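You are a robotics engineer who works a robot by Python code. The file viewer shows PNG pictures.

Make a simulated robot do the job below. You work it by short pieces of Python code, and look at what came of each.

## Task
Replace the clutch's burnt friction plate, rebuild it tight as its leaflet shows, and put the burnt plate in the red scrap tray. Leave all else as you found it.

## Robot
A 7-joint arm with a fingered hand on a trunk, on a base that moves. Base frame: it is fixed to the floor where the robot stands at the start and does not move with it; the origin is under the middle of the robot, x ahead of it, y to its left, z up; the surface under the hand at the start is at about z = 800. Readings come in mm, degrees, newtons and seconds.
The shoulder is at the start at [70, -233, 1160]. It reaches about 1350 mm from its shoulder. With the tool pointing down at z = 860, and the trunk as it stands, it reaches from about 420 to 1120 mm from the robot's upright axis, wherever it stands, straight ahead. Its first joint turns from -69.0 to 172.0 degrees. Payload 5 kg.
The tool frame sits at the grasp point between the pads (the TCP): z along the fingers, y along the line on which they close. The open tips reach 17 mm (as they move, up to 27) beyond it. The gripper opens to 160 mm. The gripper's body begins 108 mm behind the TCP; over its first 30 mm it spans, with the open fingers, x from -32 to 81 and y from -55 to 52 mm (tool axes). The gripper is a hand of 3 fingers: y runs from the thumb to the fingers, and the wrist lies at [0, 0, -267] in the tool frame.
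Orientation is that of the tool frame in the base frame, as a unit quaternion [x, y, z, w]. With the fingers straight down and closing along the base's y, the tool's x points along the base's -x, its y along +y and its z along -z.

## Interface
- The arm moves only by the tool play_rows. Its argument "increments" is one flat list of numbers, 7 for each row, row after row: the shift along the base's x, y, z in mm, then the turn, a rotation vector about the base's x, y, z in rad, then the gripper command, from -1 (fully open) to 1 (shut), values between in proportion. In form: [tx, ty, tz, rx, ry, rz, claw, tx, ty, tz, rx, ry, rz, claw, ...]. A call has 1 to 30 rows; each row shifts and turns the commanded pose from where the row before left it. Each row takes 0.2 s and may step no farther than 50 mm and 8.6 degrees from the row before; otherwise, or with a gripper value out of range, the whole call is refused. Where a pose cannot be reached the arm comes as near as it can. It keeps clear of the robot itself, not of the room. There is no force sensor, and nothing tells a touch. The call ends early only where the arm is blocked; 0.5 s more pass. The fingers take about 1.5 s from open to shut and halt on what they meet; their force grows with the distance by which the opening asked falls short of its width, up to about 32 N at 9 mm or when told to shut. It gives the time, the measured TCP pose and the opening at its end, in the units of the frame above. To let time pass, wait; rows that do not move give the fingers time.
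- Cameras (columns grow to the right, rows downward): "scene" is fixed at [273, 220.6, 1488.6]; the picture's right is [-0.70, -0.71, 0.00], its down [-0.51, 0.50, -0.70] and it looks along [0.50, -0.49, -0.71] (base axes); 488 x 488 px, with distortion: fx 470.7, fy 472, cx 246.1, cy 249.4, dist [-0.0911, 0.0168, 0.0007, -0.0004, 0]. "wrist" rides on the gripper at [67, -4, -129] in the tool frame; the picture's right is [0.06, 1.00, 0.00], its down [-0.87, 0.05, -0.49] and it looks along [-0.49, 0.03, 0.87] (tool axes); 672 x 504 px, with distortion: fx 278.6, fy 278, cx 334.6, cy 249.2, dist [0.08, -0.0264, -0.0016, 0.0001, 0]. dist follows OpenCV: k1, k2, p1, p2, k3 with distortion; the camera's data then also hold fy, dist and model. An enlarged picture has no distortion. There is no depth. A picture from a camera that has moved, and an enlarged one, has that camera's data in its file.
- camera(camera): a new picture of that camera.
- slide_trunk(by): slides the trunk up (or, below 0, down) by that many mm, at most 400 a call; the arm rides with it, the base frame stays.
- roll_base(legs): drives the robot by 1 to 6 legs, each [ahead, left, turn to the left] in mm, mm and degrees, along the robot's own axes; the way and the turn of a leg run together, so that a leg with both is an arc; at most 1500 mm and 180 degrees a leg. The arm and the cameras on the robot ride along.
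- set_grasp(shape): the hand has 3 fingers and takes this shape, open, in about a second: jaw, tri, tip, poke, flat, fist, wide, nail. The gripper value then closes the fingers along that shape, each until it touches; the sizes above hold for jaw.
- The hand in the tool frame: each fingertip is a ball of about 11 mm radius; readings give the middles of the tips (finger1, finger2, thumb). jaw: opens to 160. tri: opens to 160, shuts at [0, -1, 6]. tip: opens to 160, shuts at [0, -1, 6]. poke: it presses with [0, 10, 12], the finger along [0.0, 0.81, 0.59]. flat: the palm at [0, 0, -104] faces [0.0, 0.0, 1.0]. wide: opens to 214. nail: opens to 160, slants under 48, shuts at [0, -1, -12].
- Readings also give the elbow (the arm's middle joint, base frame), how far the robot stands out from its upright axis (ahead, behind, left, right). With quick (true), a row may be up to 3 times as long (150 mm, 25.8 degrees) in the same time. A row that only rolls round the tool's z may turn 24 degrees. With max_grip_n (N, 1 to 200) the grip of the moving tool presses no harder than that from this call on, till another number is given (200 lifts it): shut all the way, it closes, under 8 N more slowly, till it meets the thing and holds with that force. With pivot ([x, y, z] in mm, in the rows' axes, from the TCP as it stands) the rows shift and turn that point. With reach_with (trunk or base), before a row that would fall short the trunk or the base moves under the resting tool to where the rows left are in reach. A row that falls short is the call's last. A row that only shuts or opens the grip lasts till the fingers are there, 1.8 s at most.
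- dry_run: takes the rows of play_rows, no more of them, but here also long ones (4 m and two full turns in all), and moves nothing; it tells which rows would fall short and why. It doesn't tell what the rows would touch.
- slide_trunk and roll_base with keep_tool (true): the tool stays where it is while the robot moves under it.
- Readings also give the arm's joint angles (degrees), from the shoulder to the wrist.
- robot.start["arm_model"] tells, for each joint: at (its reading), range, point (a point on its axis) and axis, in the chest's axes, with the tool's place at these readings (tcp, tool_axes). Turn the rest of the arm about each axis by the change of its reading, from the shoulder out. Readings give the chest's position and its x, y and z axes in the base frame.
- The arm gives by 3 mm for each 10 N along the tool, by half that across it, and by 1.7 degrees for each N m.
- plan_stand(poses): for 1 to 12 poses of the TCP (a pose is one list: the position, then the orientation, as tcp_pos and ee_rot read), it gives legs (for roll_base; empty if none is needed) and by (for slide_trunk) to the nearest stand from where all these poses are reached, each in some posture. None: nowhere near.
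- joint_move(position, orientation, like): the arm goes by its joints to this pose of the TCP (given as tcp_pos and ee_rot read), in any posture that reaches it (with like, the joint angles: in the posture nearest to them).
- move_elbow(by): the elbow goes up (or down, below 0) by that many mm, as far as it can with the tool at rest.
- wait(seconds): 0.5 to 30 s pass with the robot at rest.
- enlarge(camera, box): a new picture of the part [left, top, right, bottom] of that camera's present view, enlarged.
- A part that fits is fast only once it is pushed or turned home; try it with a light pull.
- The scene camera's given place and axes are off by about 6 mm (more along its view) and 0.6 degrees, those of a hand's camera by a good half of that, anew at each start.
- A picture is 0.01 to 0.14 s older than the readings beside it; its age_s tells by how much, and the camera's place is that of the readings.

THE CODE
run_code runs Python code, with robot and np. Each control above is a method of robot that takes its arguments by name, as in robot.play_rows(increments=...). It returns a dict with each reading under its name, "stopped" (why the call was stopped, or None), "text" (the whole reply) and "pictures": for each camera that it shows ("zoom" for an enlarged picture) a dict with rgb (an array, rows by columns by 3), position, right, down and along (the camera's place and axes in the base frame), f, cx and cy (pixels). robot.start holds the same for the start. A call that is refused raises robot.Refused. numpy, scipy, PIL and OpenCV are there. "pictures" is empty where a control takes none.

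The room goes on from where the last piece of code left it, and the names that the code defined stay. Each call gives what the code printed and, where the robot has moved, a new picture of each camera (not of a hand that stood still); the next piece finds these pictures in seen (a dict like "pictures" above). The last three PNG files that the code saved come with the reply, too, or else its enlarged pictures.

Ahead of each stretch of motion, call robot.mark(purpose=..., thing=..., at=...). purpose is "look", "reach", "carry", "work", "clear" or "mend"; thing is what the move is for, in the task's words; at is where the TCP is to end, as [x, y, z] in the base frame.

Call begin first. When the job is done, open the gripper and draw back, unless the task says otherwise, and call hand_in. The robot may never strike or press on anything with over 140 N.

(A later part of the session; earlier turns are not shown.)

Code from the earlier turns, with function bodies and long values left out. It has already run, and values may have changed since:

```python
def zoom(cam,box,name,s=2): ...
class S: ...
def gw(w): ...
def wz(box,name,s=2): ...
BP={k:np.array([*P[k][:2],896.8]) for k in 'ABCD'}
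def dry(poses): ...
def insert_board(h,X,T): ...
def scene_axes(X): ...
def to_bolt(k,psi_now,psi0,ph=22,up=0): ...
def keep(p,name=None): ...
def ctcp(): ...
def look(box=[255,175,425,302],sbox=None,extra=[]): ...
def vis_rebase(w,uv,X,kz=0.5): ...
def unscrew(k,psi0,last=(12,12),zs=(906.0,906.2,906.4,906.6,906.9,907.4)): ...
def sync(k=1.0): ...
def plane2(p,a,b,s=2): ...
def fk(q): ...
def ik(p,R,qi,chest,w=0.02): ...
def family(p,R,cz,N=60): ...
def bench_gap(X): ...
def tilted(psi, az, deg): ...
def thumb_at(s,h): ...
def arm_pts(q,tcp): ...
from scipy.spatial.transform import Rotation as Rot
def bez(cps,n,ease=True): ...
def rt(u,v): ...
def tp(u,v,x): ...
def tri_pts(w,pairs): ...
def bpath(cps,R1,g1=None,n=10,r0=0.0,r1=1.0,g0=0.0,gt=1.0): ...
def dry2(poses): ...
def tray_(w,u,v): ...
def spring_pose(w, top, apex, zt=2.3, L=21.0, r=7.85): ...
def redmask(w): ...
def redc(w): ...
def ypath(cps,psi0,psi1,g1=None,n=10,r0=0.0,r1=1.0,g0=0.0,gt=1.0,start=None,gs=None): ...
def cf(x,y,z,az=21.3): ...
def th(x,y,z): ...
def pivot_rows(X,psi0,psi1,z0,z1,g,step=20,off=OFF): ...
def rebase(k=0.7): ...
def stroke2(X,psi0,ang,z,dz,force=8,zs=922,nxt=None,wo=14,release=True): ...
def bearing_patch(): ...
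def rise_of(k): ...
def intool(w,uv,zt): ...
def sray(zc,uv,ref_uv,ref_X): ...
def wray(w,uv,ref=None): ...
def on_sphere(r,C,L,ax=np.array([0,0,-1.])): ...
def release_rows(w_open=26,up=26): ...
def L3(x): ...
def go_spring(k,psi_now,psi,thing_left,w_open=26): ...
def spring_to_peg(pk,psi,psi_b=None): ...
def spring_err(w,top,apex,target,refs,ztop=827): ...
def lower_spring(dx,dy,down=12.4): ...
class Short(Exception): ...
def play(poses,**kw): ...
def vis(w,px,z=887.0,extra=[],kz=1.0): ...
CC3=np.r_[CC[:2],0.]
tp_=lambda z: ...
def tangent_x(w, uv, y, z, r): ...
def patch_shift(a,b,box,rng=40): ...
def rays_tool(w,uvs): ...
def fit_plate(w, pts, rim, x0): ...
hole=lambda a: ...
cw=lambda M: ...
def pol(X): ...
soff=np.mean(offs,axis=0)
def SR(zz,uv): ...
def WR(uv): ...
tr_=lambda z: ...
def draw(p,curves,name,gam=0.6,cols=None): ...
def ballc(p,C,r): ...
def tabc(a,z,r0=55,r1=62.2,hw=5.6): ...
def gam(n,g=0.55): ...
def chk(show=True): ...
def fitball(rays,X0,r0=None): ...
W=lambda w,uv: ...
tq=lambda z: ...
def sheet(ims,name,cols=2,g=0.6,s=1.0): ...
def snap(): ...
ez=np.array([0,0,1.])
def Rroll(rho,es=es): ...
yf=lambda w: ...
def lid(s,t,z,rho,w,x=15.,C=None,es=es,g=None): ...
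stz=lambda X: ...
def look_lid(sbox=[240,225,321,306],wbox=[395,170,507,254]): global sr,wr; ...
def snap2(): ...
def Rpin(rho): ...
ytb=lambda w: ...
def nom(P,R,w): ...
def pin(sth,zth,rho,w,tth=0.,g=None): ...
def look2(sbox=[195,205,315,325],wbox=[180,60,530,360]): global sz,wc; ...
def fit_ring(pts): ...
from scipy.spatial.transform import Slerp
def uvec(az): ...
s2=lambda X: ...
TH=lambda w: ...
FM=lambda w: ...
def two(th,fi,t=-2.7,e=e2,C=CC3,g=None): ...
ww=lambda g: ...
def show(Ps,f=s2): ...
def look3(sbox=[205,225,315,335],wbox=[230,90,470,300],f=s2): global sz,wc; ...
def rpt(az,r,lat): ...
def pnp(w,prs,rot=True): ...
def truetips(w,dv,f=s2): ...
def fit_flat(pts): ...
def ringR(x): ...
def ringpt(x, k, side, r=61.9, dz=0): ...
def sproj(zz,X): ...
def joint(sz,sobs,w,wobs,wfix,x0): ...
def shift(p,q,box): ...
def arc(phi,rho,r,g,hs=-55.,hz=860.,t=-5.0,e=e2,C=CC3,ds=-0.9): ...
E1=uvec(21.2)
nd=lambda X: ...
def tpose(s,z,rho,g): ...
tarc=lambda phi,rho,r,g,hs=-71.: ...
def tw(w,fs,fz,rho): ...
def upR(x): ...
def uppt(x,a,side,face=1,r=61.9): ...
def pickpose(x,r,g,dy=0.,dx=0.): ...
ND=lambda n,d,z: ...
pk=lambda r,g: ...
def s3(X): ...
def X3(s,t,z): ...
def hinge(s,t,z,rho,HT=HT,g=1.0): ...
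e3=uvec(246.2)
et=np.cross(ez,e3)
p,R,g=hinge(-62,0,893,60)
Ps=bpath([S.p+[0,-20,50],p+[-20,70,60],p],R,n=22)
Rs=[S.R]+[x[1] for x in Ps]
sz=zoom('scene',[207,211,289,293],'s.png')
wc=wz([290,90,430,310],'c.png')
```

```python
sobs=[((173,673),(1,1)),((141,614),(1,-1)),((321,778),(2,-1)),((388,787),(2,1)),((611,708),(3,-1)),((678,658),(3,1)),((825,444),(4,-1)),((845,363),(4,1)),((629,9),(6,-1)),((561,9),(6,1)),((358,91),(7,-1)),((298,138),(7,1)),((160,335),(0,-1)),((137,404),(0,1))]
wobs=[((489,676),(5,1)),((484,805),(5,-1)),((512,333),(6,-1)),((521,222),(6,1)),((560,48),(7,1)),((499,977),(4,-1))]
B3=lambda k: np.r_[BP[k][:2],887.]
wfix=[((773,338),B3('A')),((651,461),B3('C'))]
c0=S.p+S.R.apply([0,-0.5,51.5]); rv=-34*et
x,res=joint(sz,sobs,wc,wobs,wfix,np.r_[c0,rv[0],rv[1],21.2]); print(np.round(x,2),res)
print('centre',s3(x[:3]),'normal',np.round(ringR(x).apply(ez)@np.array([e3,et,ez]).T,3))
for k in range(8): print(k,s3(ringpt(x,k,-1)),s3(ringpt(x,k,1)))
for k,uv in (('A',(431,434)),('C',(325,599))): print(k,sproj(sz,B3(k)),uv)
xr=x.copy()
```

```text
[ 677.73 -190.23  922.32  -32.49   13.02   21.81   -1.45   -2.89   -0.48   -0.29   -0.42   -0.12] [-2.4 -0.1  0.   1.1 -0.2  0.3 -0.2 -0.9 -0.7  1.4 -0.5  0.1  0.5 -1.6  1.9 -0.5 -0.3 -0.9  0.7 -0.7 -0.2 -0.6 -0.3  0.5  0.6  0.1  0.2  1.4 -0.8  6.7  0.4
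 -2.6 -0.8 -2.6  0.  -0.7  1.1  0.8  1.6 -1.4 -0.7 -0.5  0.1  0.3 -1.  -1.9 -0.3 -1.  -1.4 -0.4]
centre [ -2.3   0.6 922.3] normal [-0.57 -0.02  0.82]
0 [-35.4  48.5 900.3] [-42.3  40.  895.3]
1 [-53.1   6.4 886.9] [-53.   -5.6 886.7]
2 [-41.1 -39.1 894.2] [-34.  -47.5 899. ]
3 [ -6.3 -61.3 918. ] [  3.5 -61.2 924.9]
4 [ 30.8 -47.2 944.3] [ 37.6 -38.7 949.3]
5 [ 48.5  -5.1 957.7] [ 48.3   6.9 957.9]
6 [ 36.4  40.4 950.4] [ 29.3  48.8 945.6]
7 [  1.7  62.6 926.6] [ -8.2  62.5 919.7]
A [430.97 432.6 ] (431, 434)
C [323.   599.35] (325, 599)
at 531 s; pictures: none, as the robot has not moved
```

```python
wobs[0]=((488,700),(5,1))
x,res=joint(sz,sobs,wc,wobs,wfix,x[:6]); print(np.round(x,2),res)
print('centre',s3(x[:3]),'normal',np.round(ringR(x).apply(ez)@np.array([e3,et,ez]).T,3))
for k in range(8): print(k,s3(ringpt(x,k,-1)),s3(ringpt(x,k,1)))
xr=x.copy()
# clearance of the ring against the basket wall for candidate placings
def ring_cloud():
    P=[]
    for a in np.arange(0,360,1.):
        for dz in (0,-1.5,-3): P.append(55*uvec(a)+dz*ez)
    for k in range(8):
        for r in np.linspace(54.7,61.9,8):
            for sd in (-6,6):
                for dz in (0,-3): P.append(r*uvec(45*k)+sd*uvec(45*k+90)+dz*ez)
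    return np.array(P)
RC=ring_cloud()
def wall_pen(P):
    Q=P-CC3; r=np.hypot(Q[:,0],Q[:,1]); a=(np.degrees(np.arctan2(Q[:,1],Q[:,0]))-21.2+22.5)%45-22.5
    u=np.abs(r*np.sin(np.radians(a)))
    d1=np.min([r-56.5,60.8-r,u-9,866.5-Q[:,2]],axis=0); d2=np.min([r-56.5,60.8-r,u-7.35,864.5-Q[:,2]],axis=0)
    return np.max(np.maximum(d1,d2))
for th in (35,32,30,28,25):
    Rr=Rot.from_rotvec(np.radians(-th)*et)*Rot.from_euler('z',21.2,degrees=True)
    P=Rr.apply(RC); hb=Rr.apply(61.9*uvec(45)-3*ez)
    print(th,[(s,round(wall_pen(P-hb+X3(s,0,857.3)),1)) for s in (-61,-60,-59,-58,-57,-56)])
```

```text
[ 677.79 -190.29  922.23  -32.5    13.02   21.78   -0.92   -2.09   -1.11   -0.27   -0.22    0.18] [-2.4 -0.1  0.1  1.  -0.2  0.3 -0.2 -0.9 -0.8  1.5 -0.6  0.2  0.4 -1.5  1.8 -0.4 -0.2 -0.8  0.8 -0.6 -0.1 -0.7 -0.2  0.5  0.7  0.   0.3  1.4 -0.6  1.1  0.3
 -0.1 -1.  -1.2 -0.1  0.3  1.1  0.2  1.6  0.  -0.4 -0.3 -0.   0.2 -0.6 -1.4 -0.7 -0.9 -0.7  0.6]
centre [ -2.3   0.7 922.2] normal [-0.57 -0.02  0.82]
0 [-35.4  48.6 900.2] [-42.2  40.1 895.2]
1 [-53.1   6.5 886.8] [-52.9  -5.5 886.6]
2 [-41.  -39.  894.1] [-34.  -47.4 898.9]
3 [ -6.3 -61.2 917.9] [  3.5 -61.1 924.8]
4 [ 30.8 -47.1 944.2] [ 37.6 -38.6 949.2]
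5 [ 48.5  -5.  957.7] [ 48.3   7.  957.8]
6 [ 36.5  40.4 950.3] [ 29.4  48.9 945.6]
7 [  1.7  62.6 926.5] [ -8.1  62.6 919.6]
35 [(-61, np.float64(1.0)), (-60, np.float64(0.2)), (-59, np.float64(-0.5)), (-58, np.float64(-1.2)), (-57, np.float64(-1.3)), (-56, np.float64(-1.3))]
32 [(-61, np.float64(0.7)), (-60, np.float64(-0.1)), (-59, np.float64(-0.8)), (-58, np.float64(-1.3)), (-57, np.float64(-1.3)), (-56, np.float64(-1.3))]
30 [(-61, np.float64(0.5)), (-60, np.float64(-0.3)), (-59, np.float64(-1.0)), (-58, np.float64(-1.3)), (-57, np.float64(-1.3)), (-56, np.float64(-1.3))]
28 [(-61, np.float64(0.3)), (-60, np.float64(-0.4)), (-59, np.float64(-1.2)), (-58, np.float64(-1.3)), (-57, np.float64(-1.3)), (-56, np.float64(-1.3))]
25 [(-61, np.float64(0.0)), (-60, np.float64(-0.7)), (-59, np.float64(-1.3)), (-58, np.float64(-1.3)), (-57, np.float64(-1.0)), (-56, np.float64(-0.3))]
at 531 s; pictures: none, as the robot has not moved
```

```python
Rd=Rot.from_rotvec(np.radians(-34)*et)*Rot.from_euler('z',21.2,degrees=True)
dR=Rd*ringR(xr).inv(); print(np.degrees(dR.as_rotvec()))
hb=xr[:3]+ringR(xr).apply(61.9*uvec(45)-3*ez); print(s3(hb))
tgt=X3(-58.3,0,859.0)
R1=dR*S.R; p1=tgt+dR.apply(S.p-hb)
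Ps=bpath([p1+[0,0,16],p1+[0,0,6],p1],R1,n=7,r1=0.5)
robot.mark(purpose='carry',thing='new friction plate',at=[float(v) for v in p1])
play(Ps)
sz=zoom('scene',[207,228,289,310],'s.png'); gam('s.png')
wc=wz([290,90,430,310],'c.png'); gam('c.png')
```

```text
[ 1.24  0.33 -0.82]
[-51.3   0.5 884.3]
t 533.1 tcp [660.8, -219.8, 922.1] err [-2.21 -0.04 -0.42] rot err [-0.03 -0.12 -0.18] w 0.1 stop None
   tips [[15.0, 8.2, 7.2], [-15.2, 10.5, 7.3], [0.6, -11.3, 4.7]] j [101.7, 79.6, -111.7, 128.1, -22.2, 13.0, -102.3]
at 533 s; pictures: scene, wrist, s.png, c.png
```

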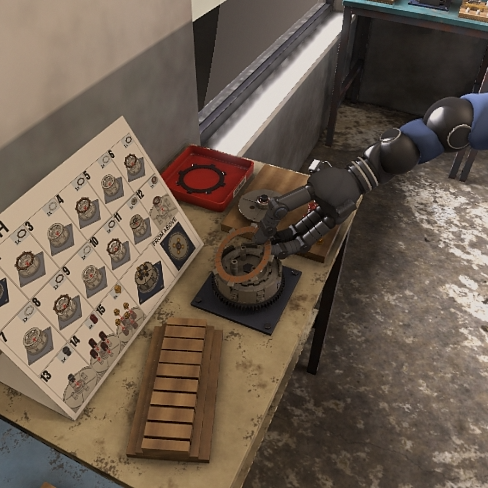

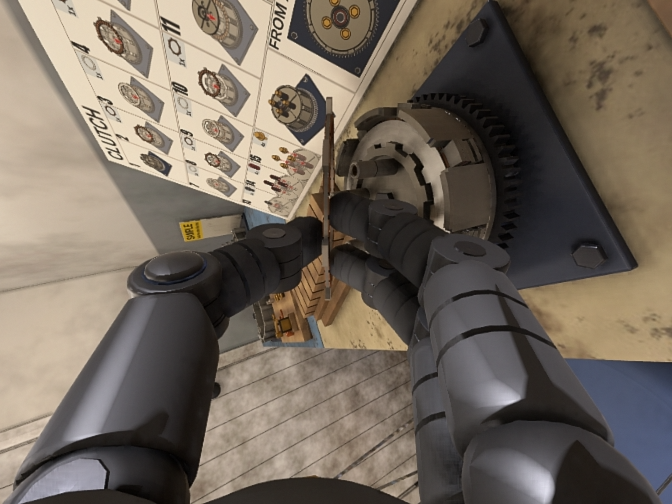

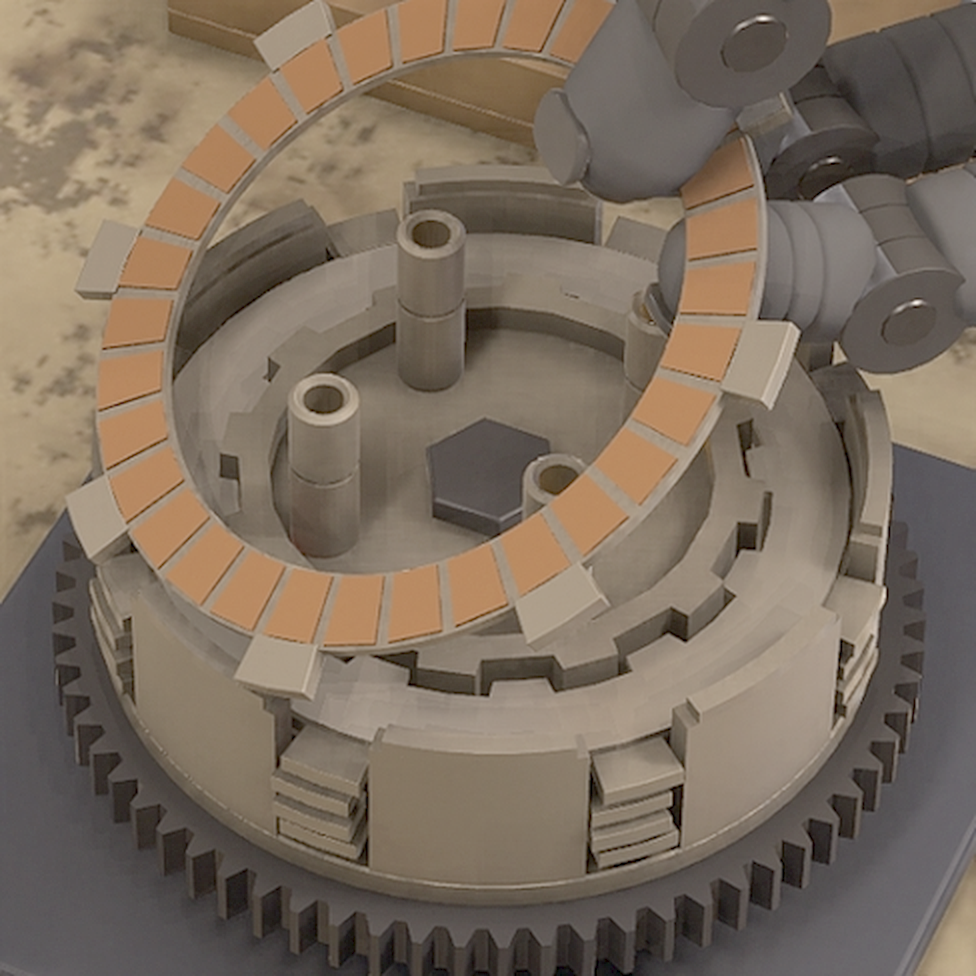

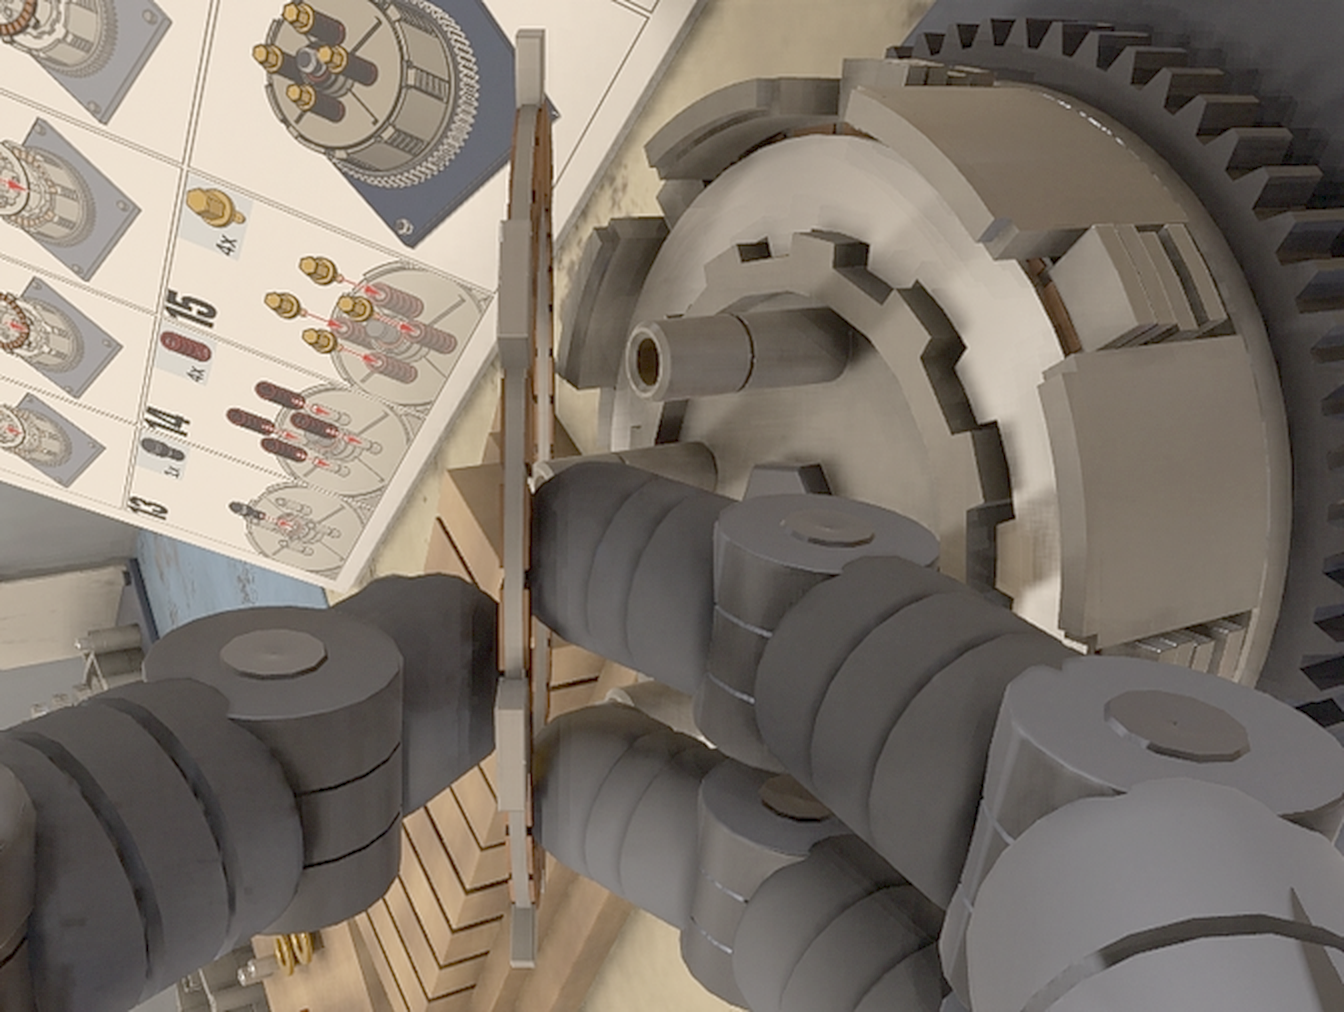

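```python
sobs=[((88,556),(1,1)),((64,500),(1,-1)),((236,680),(2,-1)),((306,692),(2,1)),((532,646),(3,-1)),((603,596),(3,1)),((762,401),(4,-1)),((790,322),(4,1)),((255,40),(7,1)),((103,220),(0,-1)),((75,288),(0,1))]
wobs=[((497,708),(5,1)),((497,808),(5,-1)),((499,338),(6,-1)),((503,222),(6,1)),((517,31),(7,1)),((510,965),(4,-1))]
wfix=[((646,361),B3('A'))]
x,res=joint(sz,sobs,wc,wobs,wfix,np.r_[xr[:3]+[3,6,-25],xr[3:6]]); print(np.round(x,2),res)
def rep(x):
    print('centre',s3(x[:3]),'normal',np.round(ringR(x).apply(ez)@np.array([e3,et,ez]).T,3),'spin %.1f'%x[5])
    for k in range(8): print(k,s3(ringpt(x,k,-1)),s3(ringpt(x,k,1)))
    print('hb',s3(x[:3]+ringR(x).apply(61.9*uvec(45)-3*ez)),'pen',wall_pen(x[:3]+ringR(x).apply(RC)))
rep(x); x2=x.copy()
Rt=S.R; print('ring centre in cmd tool',Rt.inv().apply(x[:3]-S.p), 'before', (R1.inv()*dR).apply(xr[:3]-(hb+dR.inv().apply(p1-tgt))))
sz2=zoom('scene',[205,262,245,302],'s.png'); gam('s.png')
```

```text
[ 682.5  -182.94  898.68  -28.39    9.77   19.44   -0.67   -1.48    0.     -0.14   -0.31    0.26] [ 0.4  1.   0.6 -0.7 -0.  -0.1 -1.5  0.7 -0.9 -1.5 -0.9  0.9  1.  -1.3  1.   0.4 -0.5 -0.3  0.3  0.1 -0.   0.6 -0.1  0.6  0.6  0.  -0.4 -1.2 -0.7  0.6  0.4
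  0.2  1.   0.4 -0.3 -0.3 -0.4 -1.   0.  -0.5 -1.   0.9]
centre [-10.9   2.1 898.7] normal [-0.5  -0.04  0.87] spin 19.4
0 [-44.4  51.7 881.8] [-51.9  43.5 877.1]
1 [-64.5  10.7 868.3] [-64.7  -1.3 867.6]
2 [-53.2 -35.4 872.6] [-45.9 -44.2 876.3]
3 [-17.1 -59.5 892.2] [ -6.7 -60.  898.1]
4 [ 22.6 -47.5 915.6] [ 30.1 -39.4 920.3]
5 [ 42.6  -6.5 929.1] [ 42.8   5.5 929.8]
6 [ 31.3  39.5 924.8] [ 24.1  48.3 921.1]
7 [ -4.8  63.6 905.2] [-15.2  64.1 899.2]
hb [-63.1   4.8 865.3] pen -0.6939799222782312
ring centre in cmd tool [ 2.72  0.65 47.92] before [ 0.72  4.04 47.18]
at 533 s; pictures: s.png
```

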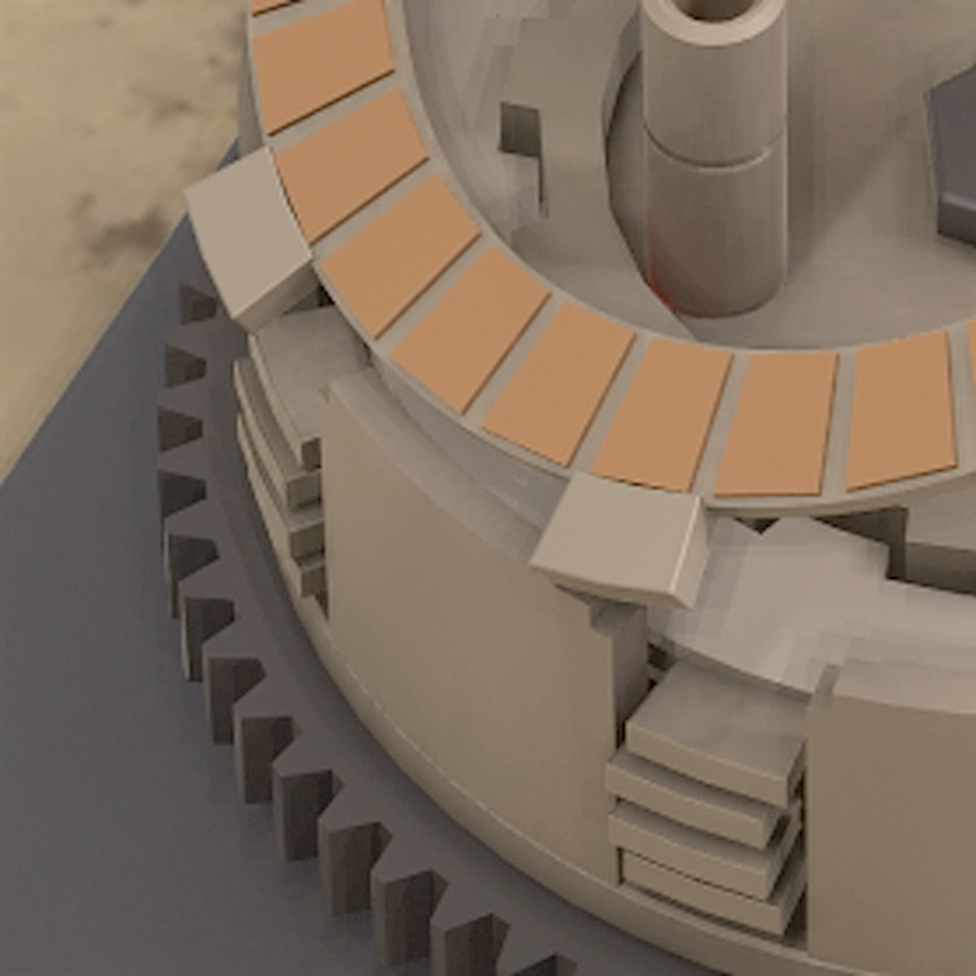

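```python
piv=X3(42.7,-0.5,929)
dR=Rot.from_euler('z',2.7,degrees=True)
p1=piv+dR.apply(S.p-piv)+0.4*et+1.5*e3; R1=dR*S.R
hb=x2[:3]+ringR(x2).apply(61.9*uvec(45)-3*ez); print(s3(piv+dR.apply(hb-piv)+0.4*et+1.5*e3))
Ps=bpath([S.p+[0,0,6],p1+[0,0,6],p1],R1,n=5,r1=0.8)
robot.mark(purpose='mend',thing='new friction plate',at=[float(v) for v in p1])
play(Ps)
sz=zoom('scene',[207,228,289,310],'s.png'); gam('s.png')
wc=wz([290,90,430,310],'c.png'); gam('c.png')
sz2=zoom('scene',[205,262,245,302],'s2.png'); gam('s2.png')
```

```text
[-61.7   0.2 865.3]
t 534.5 tcp [661.2, -221.1, 922.7] err [-1.03 -0.01  0.18] rot err [ 0.    0.15 -0.14] w 0.1 stop None
   tips [[15.0, 8.2, 7.2], [-14.9, 11.2, 5.5], [0.6, -11.3, 4.7]] j [101.6, 79.1, -111.4, 126.7, -22.8, 16.3, -103.8]
at 534 s; pictures: scene, wrist, s.png, c.png, s2.png
```

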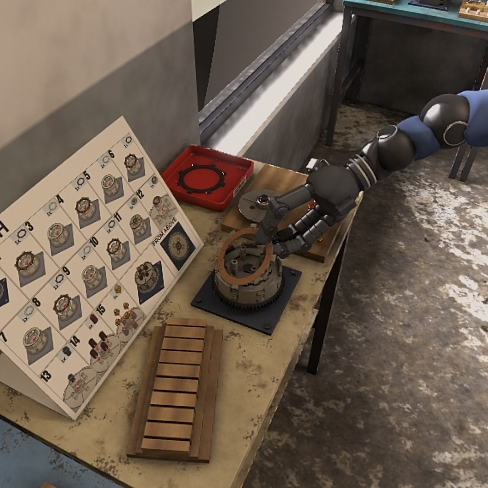

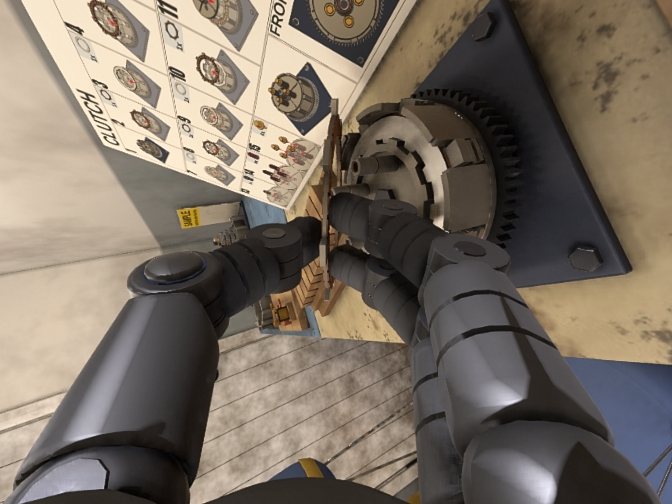

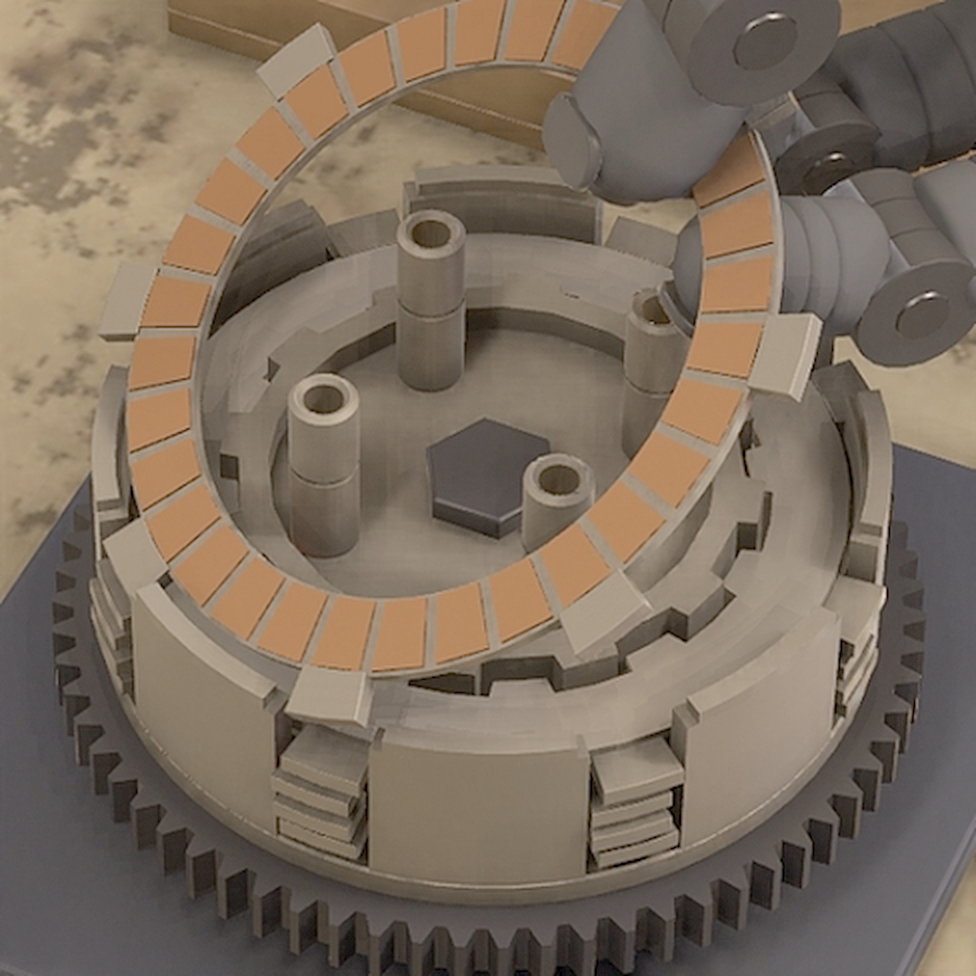

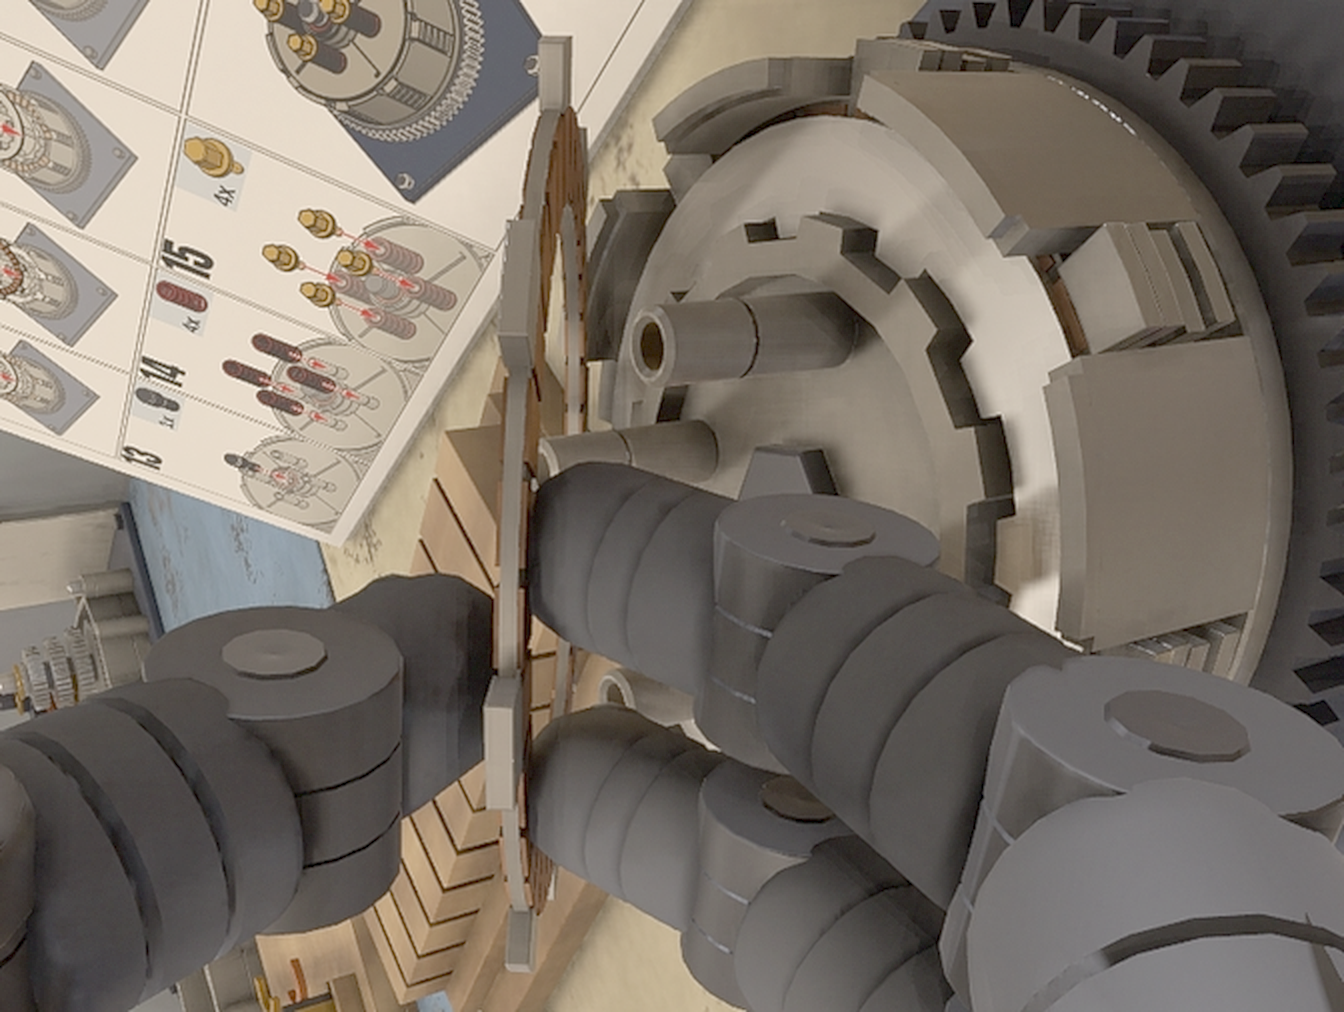

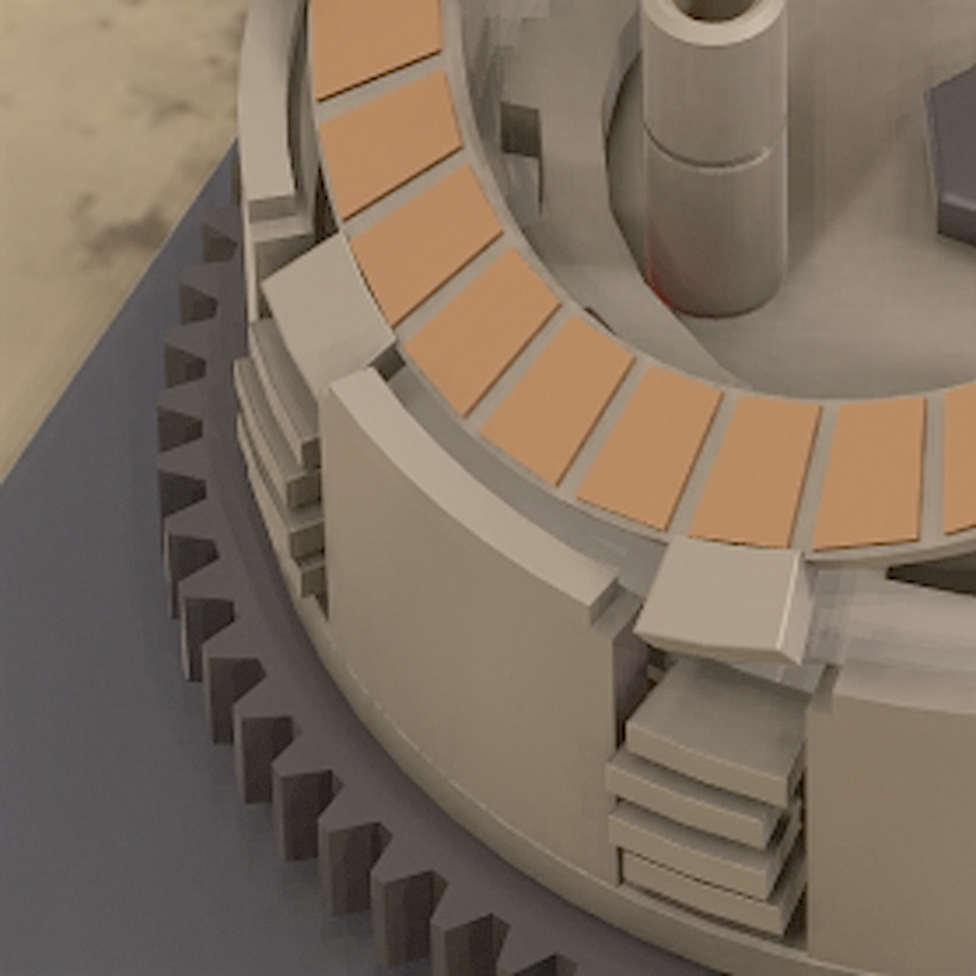

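```python
sobs=[((104,544),(1,-1)),((286,703),(2,-1)),((356,714),(2,1)),((578,652),(3,-1)),((648,600),(3,1)),((793,393),(4,-1)),((814,313),(4,1)),((319,22),(7,-1)),((257,70),(7,1)),((120,264),(0,-1)),((97,333),(0,1))]
wobs=[((485,707),(5,1)),((487,808),(5,-1)),((498,334),(6,-1)),((506,220),(6,1)),((540,36),(7,1)),((505,970),(4,-1))]
wfix=[((651,346),B3('A')),((614,694),B3('D'))]
x,res=joint(sz,sobs,wc,wobs,wfix,x2[:6]); print(np.round(x,2),res); rep(x); x3=x.copy()
print('cmd balls',[s3(S.p+S.R.apply(b)) for b in ([15,10,6],[-15,10,6],[0,-12,5])])
print('true balls',[s3(wc['tcp']+x[6:9]+wc['Rt'].apply(b)) for b in ([15,10,6],[-15,10,6],[0,-12,5])])
print(np.degrees((S.R*Rroll(60,e3).inv()).as_rotvec())@np.array([e3,et,ez]).T)
```

```text
[ 678.48 -183.7   897.54  -30.86   10.49   22.81   -1.88   -0.93   -0.18    0.03   -0.14    0.23] [-0.7 -1.3  0.3  3.  -0.7  1.8  0.  -0.9 -1.2 -0.   0.3 -2.1  0.9 -0.8 -0.5  0.4  0.2 -0.   0.2 -1.4 -0.1 -0.4  0.1  0.2 -0.1 -0.3 -0.1 -0.5  0.1  1.1  0.9
  0.7  1.2  0.2 -0.9 -2.3 -0.4  1.6 -1.3 -0.6 -0.1  0.1 -0.5  0.8]
centre [ -8.6  -1.3 897.5] normal [-0.54 -0.05  0.84] spin 22.8
0 [-43.7  46.1 877.8] [-50.6  37.5 873. ]
1 [-61.    3.8 864.4] [-60.6  -8.2 864.1]
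2 [-47.6 -41.5 870.5] [-40.1 -49.8 874.7]
3 [-11.3 -63.2 892.3] [ -1.2 -63.  898.8]
4 [ 26.5 -48.7 917.2] [ 33.4 -40.1 922.1]
5 [ 43.8  -6.4 930.6] [ 43.4   5.6 931. ]
6 [ 30.4  38.9 924.6] [ 22.9  47.2 920.3]
7 [ -5.9  60.6 902.8] [-16.   60.4 896.3]
hb [-59.2  -2.1 861.7] pen 0.6961701991429017
cmd balls [array([ 31.3,  13.7, 910.7]), array([ 32.3, -16.2, 911.1]), array([ 22. ,  -1.3, 930.6])]
true balls [array([ 32.9,  13.7, 910. ]), array([ 33.8, -16.3, 910.5]), array([ 23.6,  -1.2, 930. ])]
[-0.83  0.98  1.88]
at 534 s; pictures: none, as the robot has not moved
```

```python
Roff=S.R*Rroll(61,e3).inv()
b0=S.p+S.R.apply([0,10.5,6]); print('ball0',s3(b0))
Ra=Rot.from_euler('z',-0.8,degrees=True)*Roff
Ps=[]
bA=X3(36.3,-0.2,895.8)
for u in (0.3,0.7,1.0):
    R=Slerp([0,1],Rot.concatenate([S.R,Ra*Rroll(64,e3)]))(u); b=b0+(bA-b0)*u
    Ps.append((b-R.apply([0,10.5,6]),R,1.0))
n=18; r=10.7; Hh=np.array([-61.3,857.3])
for i in range(1,n+1):
    u=i/n; w=130*min(1,u/0.62)**1.15; sm=u*u*(3-2*u); rho=64-60*(0.35*u+0.65*sm)
    al=90-(52-0.248*w)-rho; th=26-6*u; a,t_=np.radians([al,th]); uu=np.array([np.cos(t_),np.sin(t_)]); nn=np.array([-uu[1],uu[0]])
    if al<=th: b=Hh+(106.5+3.5*(al+26)/(th+26))*uu-r*nn
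    else:
        f=(al-th)/46; b=Hh+114.8*uu-(4.8+1.2*f)*np.array([np.cos(a),np.sin(a)])+r*np.array([np.sin(a),-np.cos(a)])+[1.5*f**3,0]
    b=b+np.array([-1.7,0.7])*(1-u)
    R=Rot.from_rotvec(Ra.as_rotvec()*(1-u))*Rroll(rho,e3)
    Ps.append((X3(b[0],-0.2*(1-u),b[1])-R.apply(FM(w)),R,gw(w)))
show(Ps,s3); dry(Ps)
Rs=[S.R]+[x[1] for x in Ps]; print(max(np.degrees((b*a.inv()).magnitude()) for a,b in zip(Rs,Rs[1:])))
```

```text
ball0 [ 32.   -1.3 910.4]
[ 661.9 -222.6  918.1] w0.0 th [ 23.6  -0.9 926.4] fi [ 33.5  -0.9 905.6]
[ 661.5 -224.5  912.3] w0.0 th [ 25.7  -0.4 920.7] fi [ 35.2  -0.5 899.7]
[ 661.2 -226.   907.9] w0.0 th [ 27.3  -0.1 916.5] fi [ 36.5  -0.2 895.4]
[ 661.5 -225.3  910.6] w8.1 th [ 24.5  -0.1 922.6] fi [ 37.9  -0.2 894.5]
[ 662.5 -223.1  914.3] w18.0 th [ 19.1  -0.  930.1] fi [ 38.5  -0.2 894.1]
[ 663.8 -220.2  918.1] w28.7 th [ 12.4  -0.1 937.6] fi [ 39.2  -0.2 893.6]
[ 665.3 -216.6  921.6] w39.9 th [  4.1  -0.1 944.7] fi [ 39.8  -0.2 893.1]
[ 667.2 -212.3  924.8] w51.6 th [ -5.7  -0.2 951. ] fi [ 40.6  -0.1 892.7]
[ 669.4 -207.3  927.4] w63.7 th [-17.   -0.3 956. ] fi [ 41.3  -0.1 892.2]
[ 671.8 -201.6  929.2] w76.0 th [-29.7  -0.4 959.5] fi [ 42.1  -0.1 891.8]
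[ 674.5 -195.3  930.2] w88.7 th [-43.7  -0.5 961.2] fi [ 42.9  -0.1 891.4]
[ 677.2 -189.2  930. ] w101.5 th [-57.8  -0.6 960.9] fi [ 44.4  -0.1 890.7]
[ 679.8 -183.1  928.8] w114.6 th [-72.5  -0.7 958.7] fi [ 46.2  -0.1 890.2]
[ 682.6 -176.8  926.9] w127.9 th [-87.4  -0.7 954.8] fi [ 48.   -0.1 889.8]
[ 683.5 -174.8  922.1] w130.0 th [-92.4  -0.7 945.2] fi [ 49.4  -0.1 889.4]
[ 683.8 -174.   917. ] w130.0 th [-94.7  -0.6 934.9] fi [ 50.6  -0.1 889. ]
[ 684.1 -173.6  912.1] w130.0 th [-96.1  -0.5 925.3] fi [ 51.7  -0.  888.6]
[ 684.2 -173.5  907.6] w130.0 th [-96.8  -0.4 916.6] fi [ 52.8  -0.  888.2]
[ 684.1 -173.7  903.7] w130.0 th [-97.   -0.3 909.1] fi [ 53.8  -0.  887.7]
[ 684.1 -174.1  900.5] w130.0 th [-96.8  -0.2 902.9] fi [ 54.7  -0.  887.3]
[ 684.  -174.5  898. ] w130.0 th [-96.4  -0.  898.4] fi [ 55.5  -0.  886.8]
every row is in reach
fingertips at the last pose, as now bent (base frame): [[694.0, -189.0, 890.0], [665.0, -178.0, 891.0], [688.0, -164.0, 893.0]]
4.403099260245592
at 534 s; pictures: scene, wrist
```

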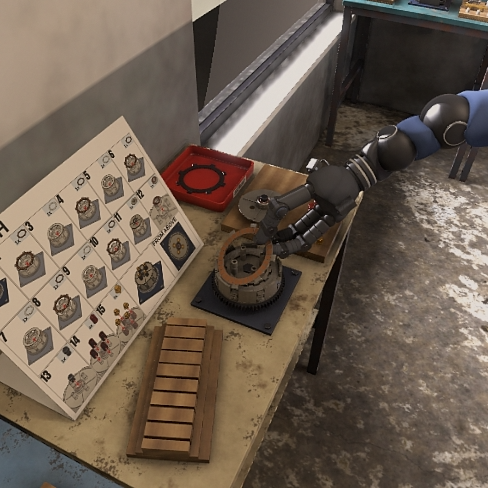

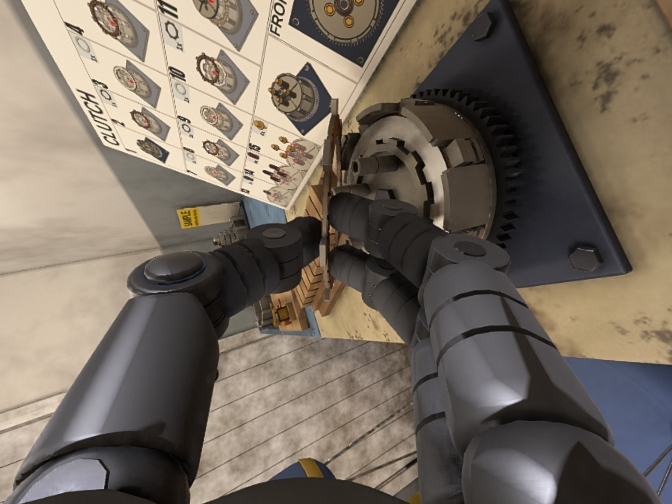

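```python
robot.mark(purpose='carry',thing='new friction plate',at=[float(v) for v in Ps[-1][0]])
play(Ps)
L=S.last; Rm=Rot.from_quat(L['ee_rot']); T=np.array(L['tcp_pos']); print([s3(T+Rm.apply(t)) for t in L['fingertips']])
sz=zoom('scene',[207,228,289,310],'s.png'); gam('s.png')
wc=wz([250,100,530,330],'c.png'); gam('c.png')
```

```text
t 539.1 tcp [682.9, -173.3, 895.7] err [-1.08  1.16 -2.3 ] rot err [ 0.19 -0.14  0.12] w 130.0 stop None
   tips [[15.4, 75.9, 5.6], [-15.5, 76.0, 7.1], [-0.3, -76.7, 5.4]] j [118.7, 39.9, -116.1, 118.1, -69.5, 14.8, -79.7]
[array([ 55.3,  14.1, 884.5]), array([ 55.4, -16.8, 883. ]), array([-96.8,  -1.9, 896. ])]
at 539 s; pictures: scene, wrist, s.png, c.png
```

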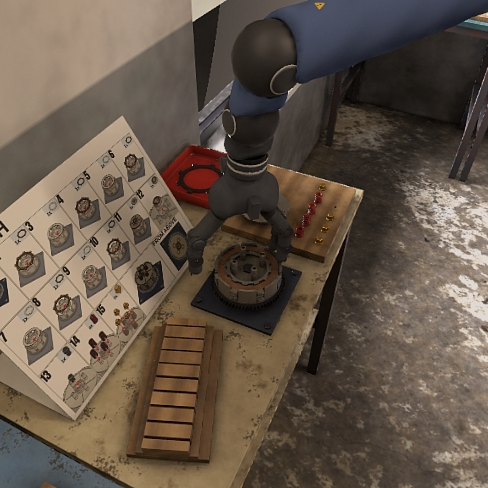

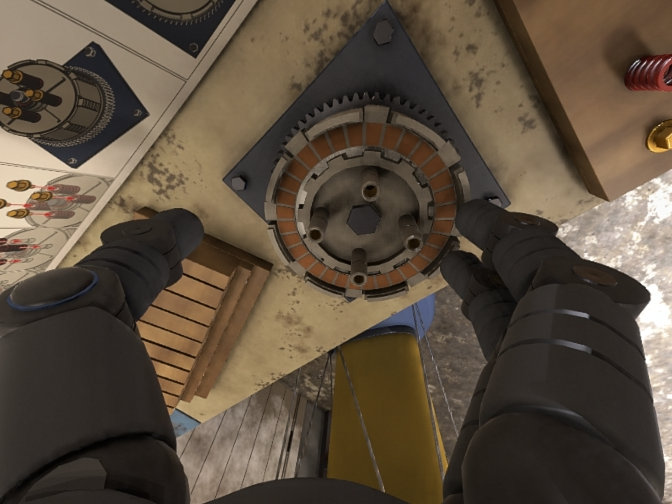

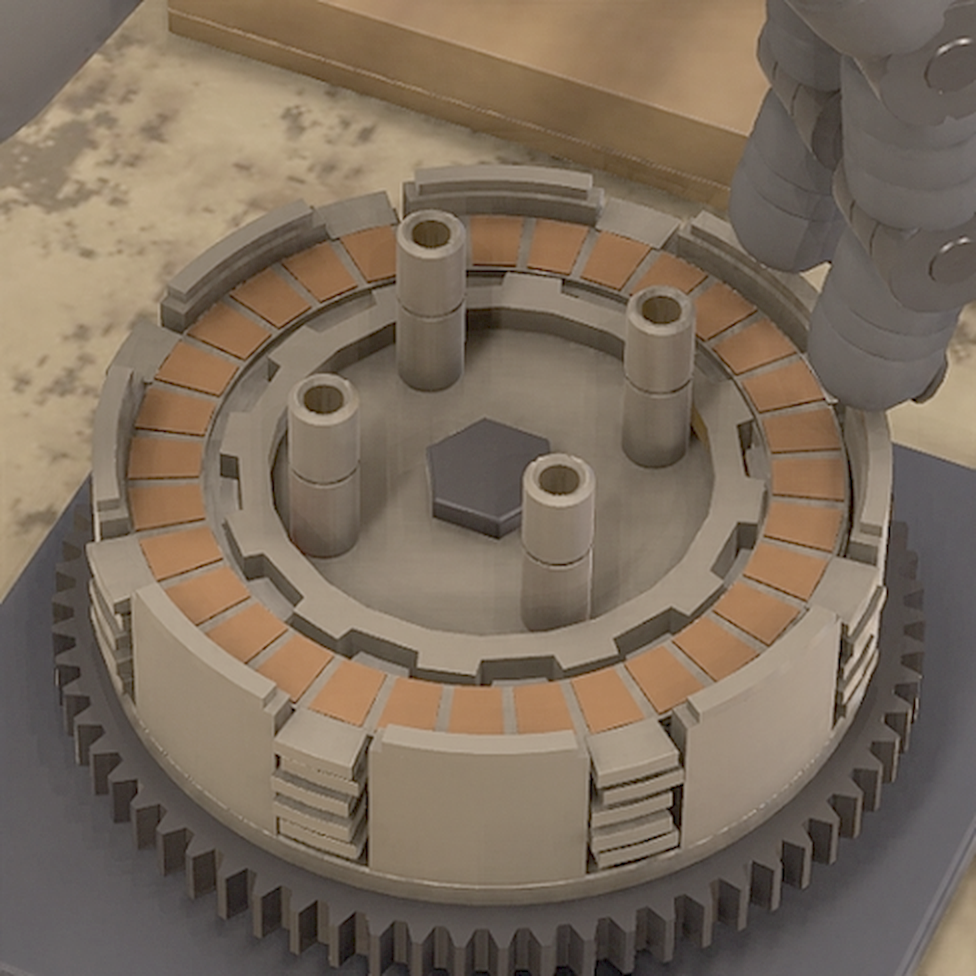

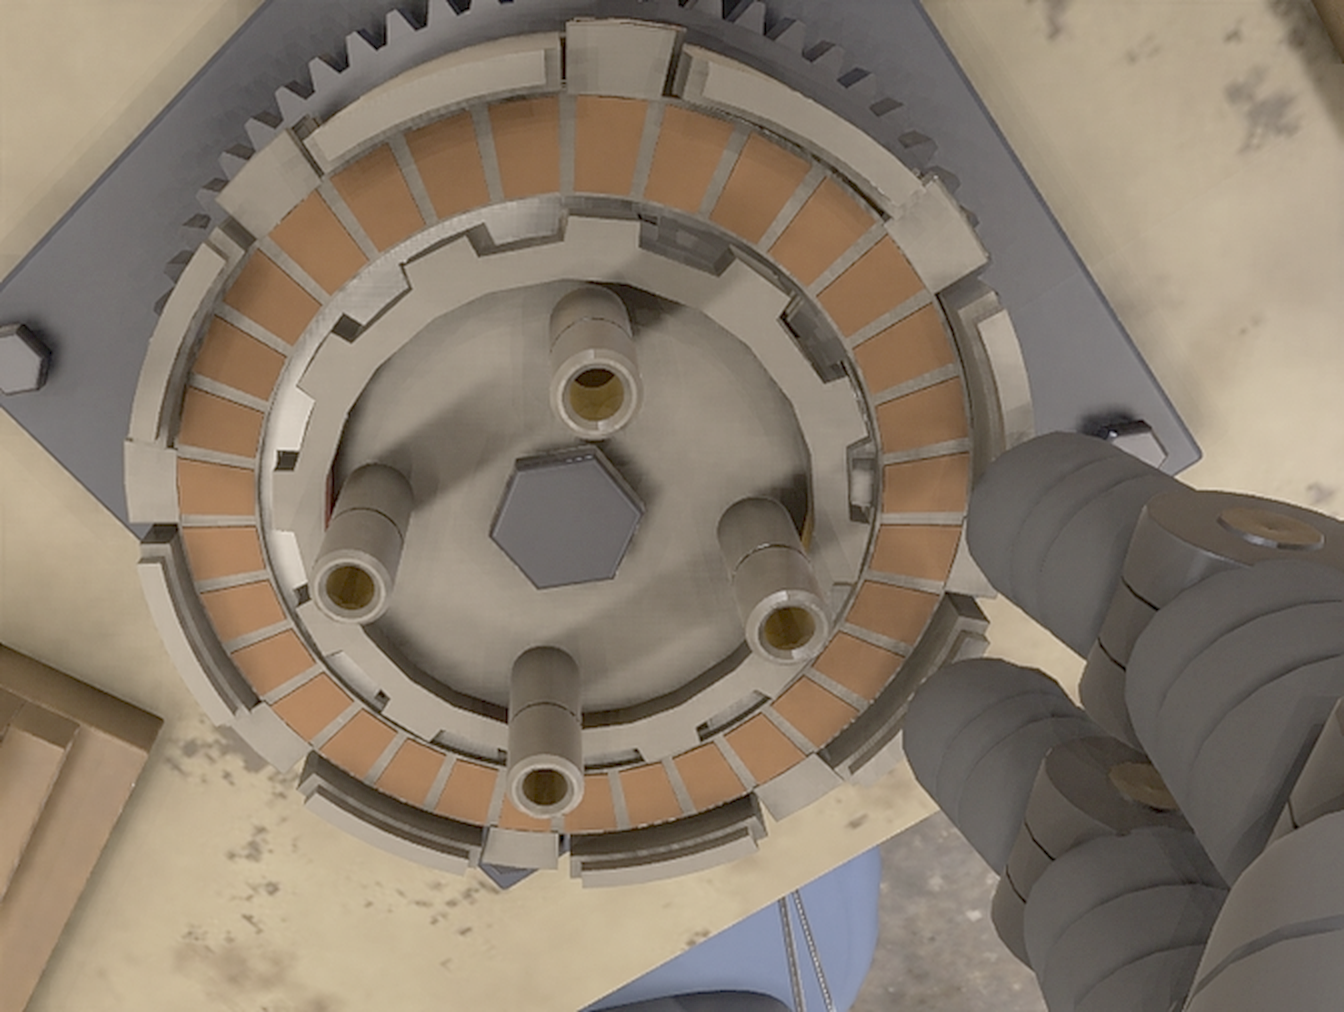

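```python
sobs=[((86,544),(1,-1)),((275,741),(2,-1)),((349,766),(2,1)),((603,768),(3,-1)),((679,746),(3,1)),((641,203),(6,1)),((386,191),(7,-1))]
sobs=[sobs[i] for i in (0,1,2,3,4,6)]
wobs=[((567,20),(7,1)),((684,29),(7,-1)),((936,178),(6,1)),((988,256),(6,-1)),((216,200),(0,1)),((287,130),(0,-1)),((131,521),(1,1)),((126,441),(1,-1)),((482,861),(3,-1)),((557,869),(3,1)),((774,824),(4,-1)),((843,781),(4,1))]
wfix=[((596,394),B3('A')),((351,587),B3('C')),((788,629),B3('B')),((546,787),B3('D'))]
x,res=joint(sz,sobs,wc,wobs,wfix,np.r_[CC3[:2],861.5,0,0,21.2]); print(np.round(x,2),res); rep(x)
z1=zoom('scene',[250,262,290,302],'s.png'); gam('s.png')
z2=zoom('scene',[235,235,275,275],'s2.png'); gam('s2.png')
```

```text
[ 677.   -191.88  861.2     0.07    0.38   21.18   -0.61    1.21    0.1     0.02    0.12    0.13] [ 1.4  0.8  0.4 -1.4  0.7 -0.9 -1.1  1.  -0.7  0.7 -0.1 -0.5  1.3  0.8 -3.2  0.4 -0.   0.5 -0.1  0.5  0.6 -1.3 -0.8 -0.4 -0.3 -0.7 -0.3 -0.4  0.7  0.4 -0.1
  0.1  1.5 -0.9  0.5  0.5  0.8 -0.  -0.2  0.3  0.1  0.2 -0.2 -0.4 -0.4  0.8  0.1  0.1  0.4  0.4]
centre [ -0.5   0.6 861.2] normal [-0.    0.01  1.  ] spin 21.2
0 [-40.   48.7 860.8] [-48.5  40.2 860.9]
1 [-62.4   6.7 861.1] [-62.4  -5.3 861.1]
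2 [-48.6 -38.9 861.4] [-40.1 -47.4 861.5]
3 [ -6.5 -61.3 861.6] [  5.5 -61.3 861.6]
4 [ 39.  -47.4 861.6] [ 47.5 -38.9 861.5]
5 [ 61.4  -5.4 861.3] [ 61.4   6.6 861.3]
6 [ 47.5  40.2 861. ] [ 39.   48.6 861. ]
7 [  5.5  62.5 860.8] [ -6.5  62.5 860.8]
hb [-62.4   0.6 858.1] pen -0.49964593931330814
at 539 s; pictures: s.png, s2.png
```

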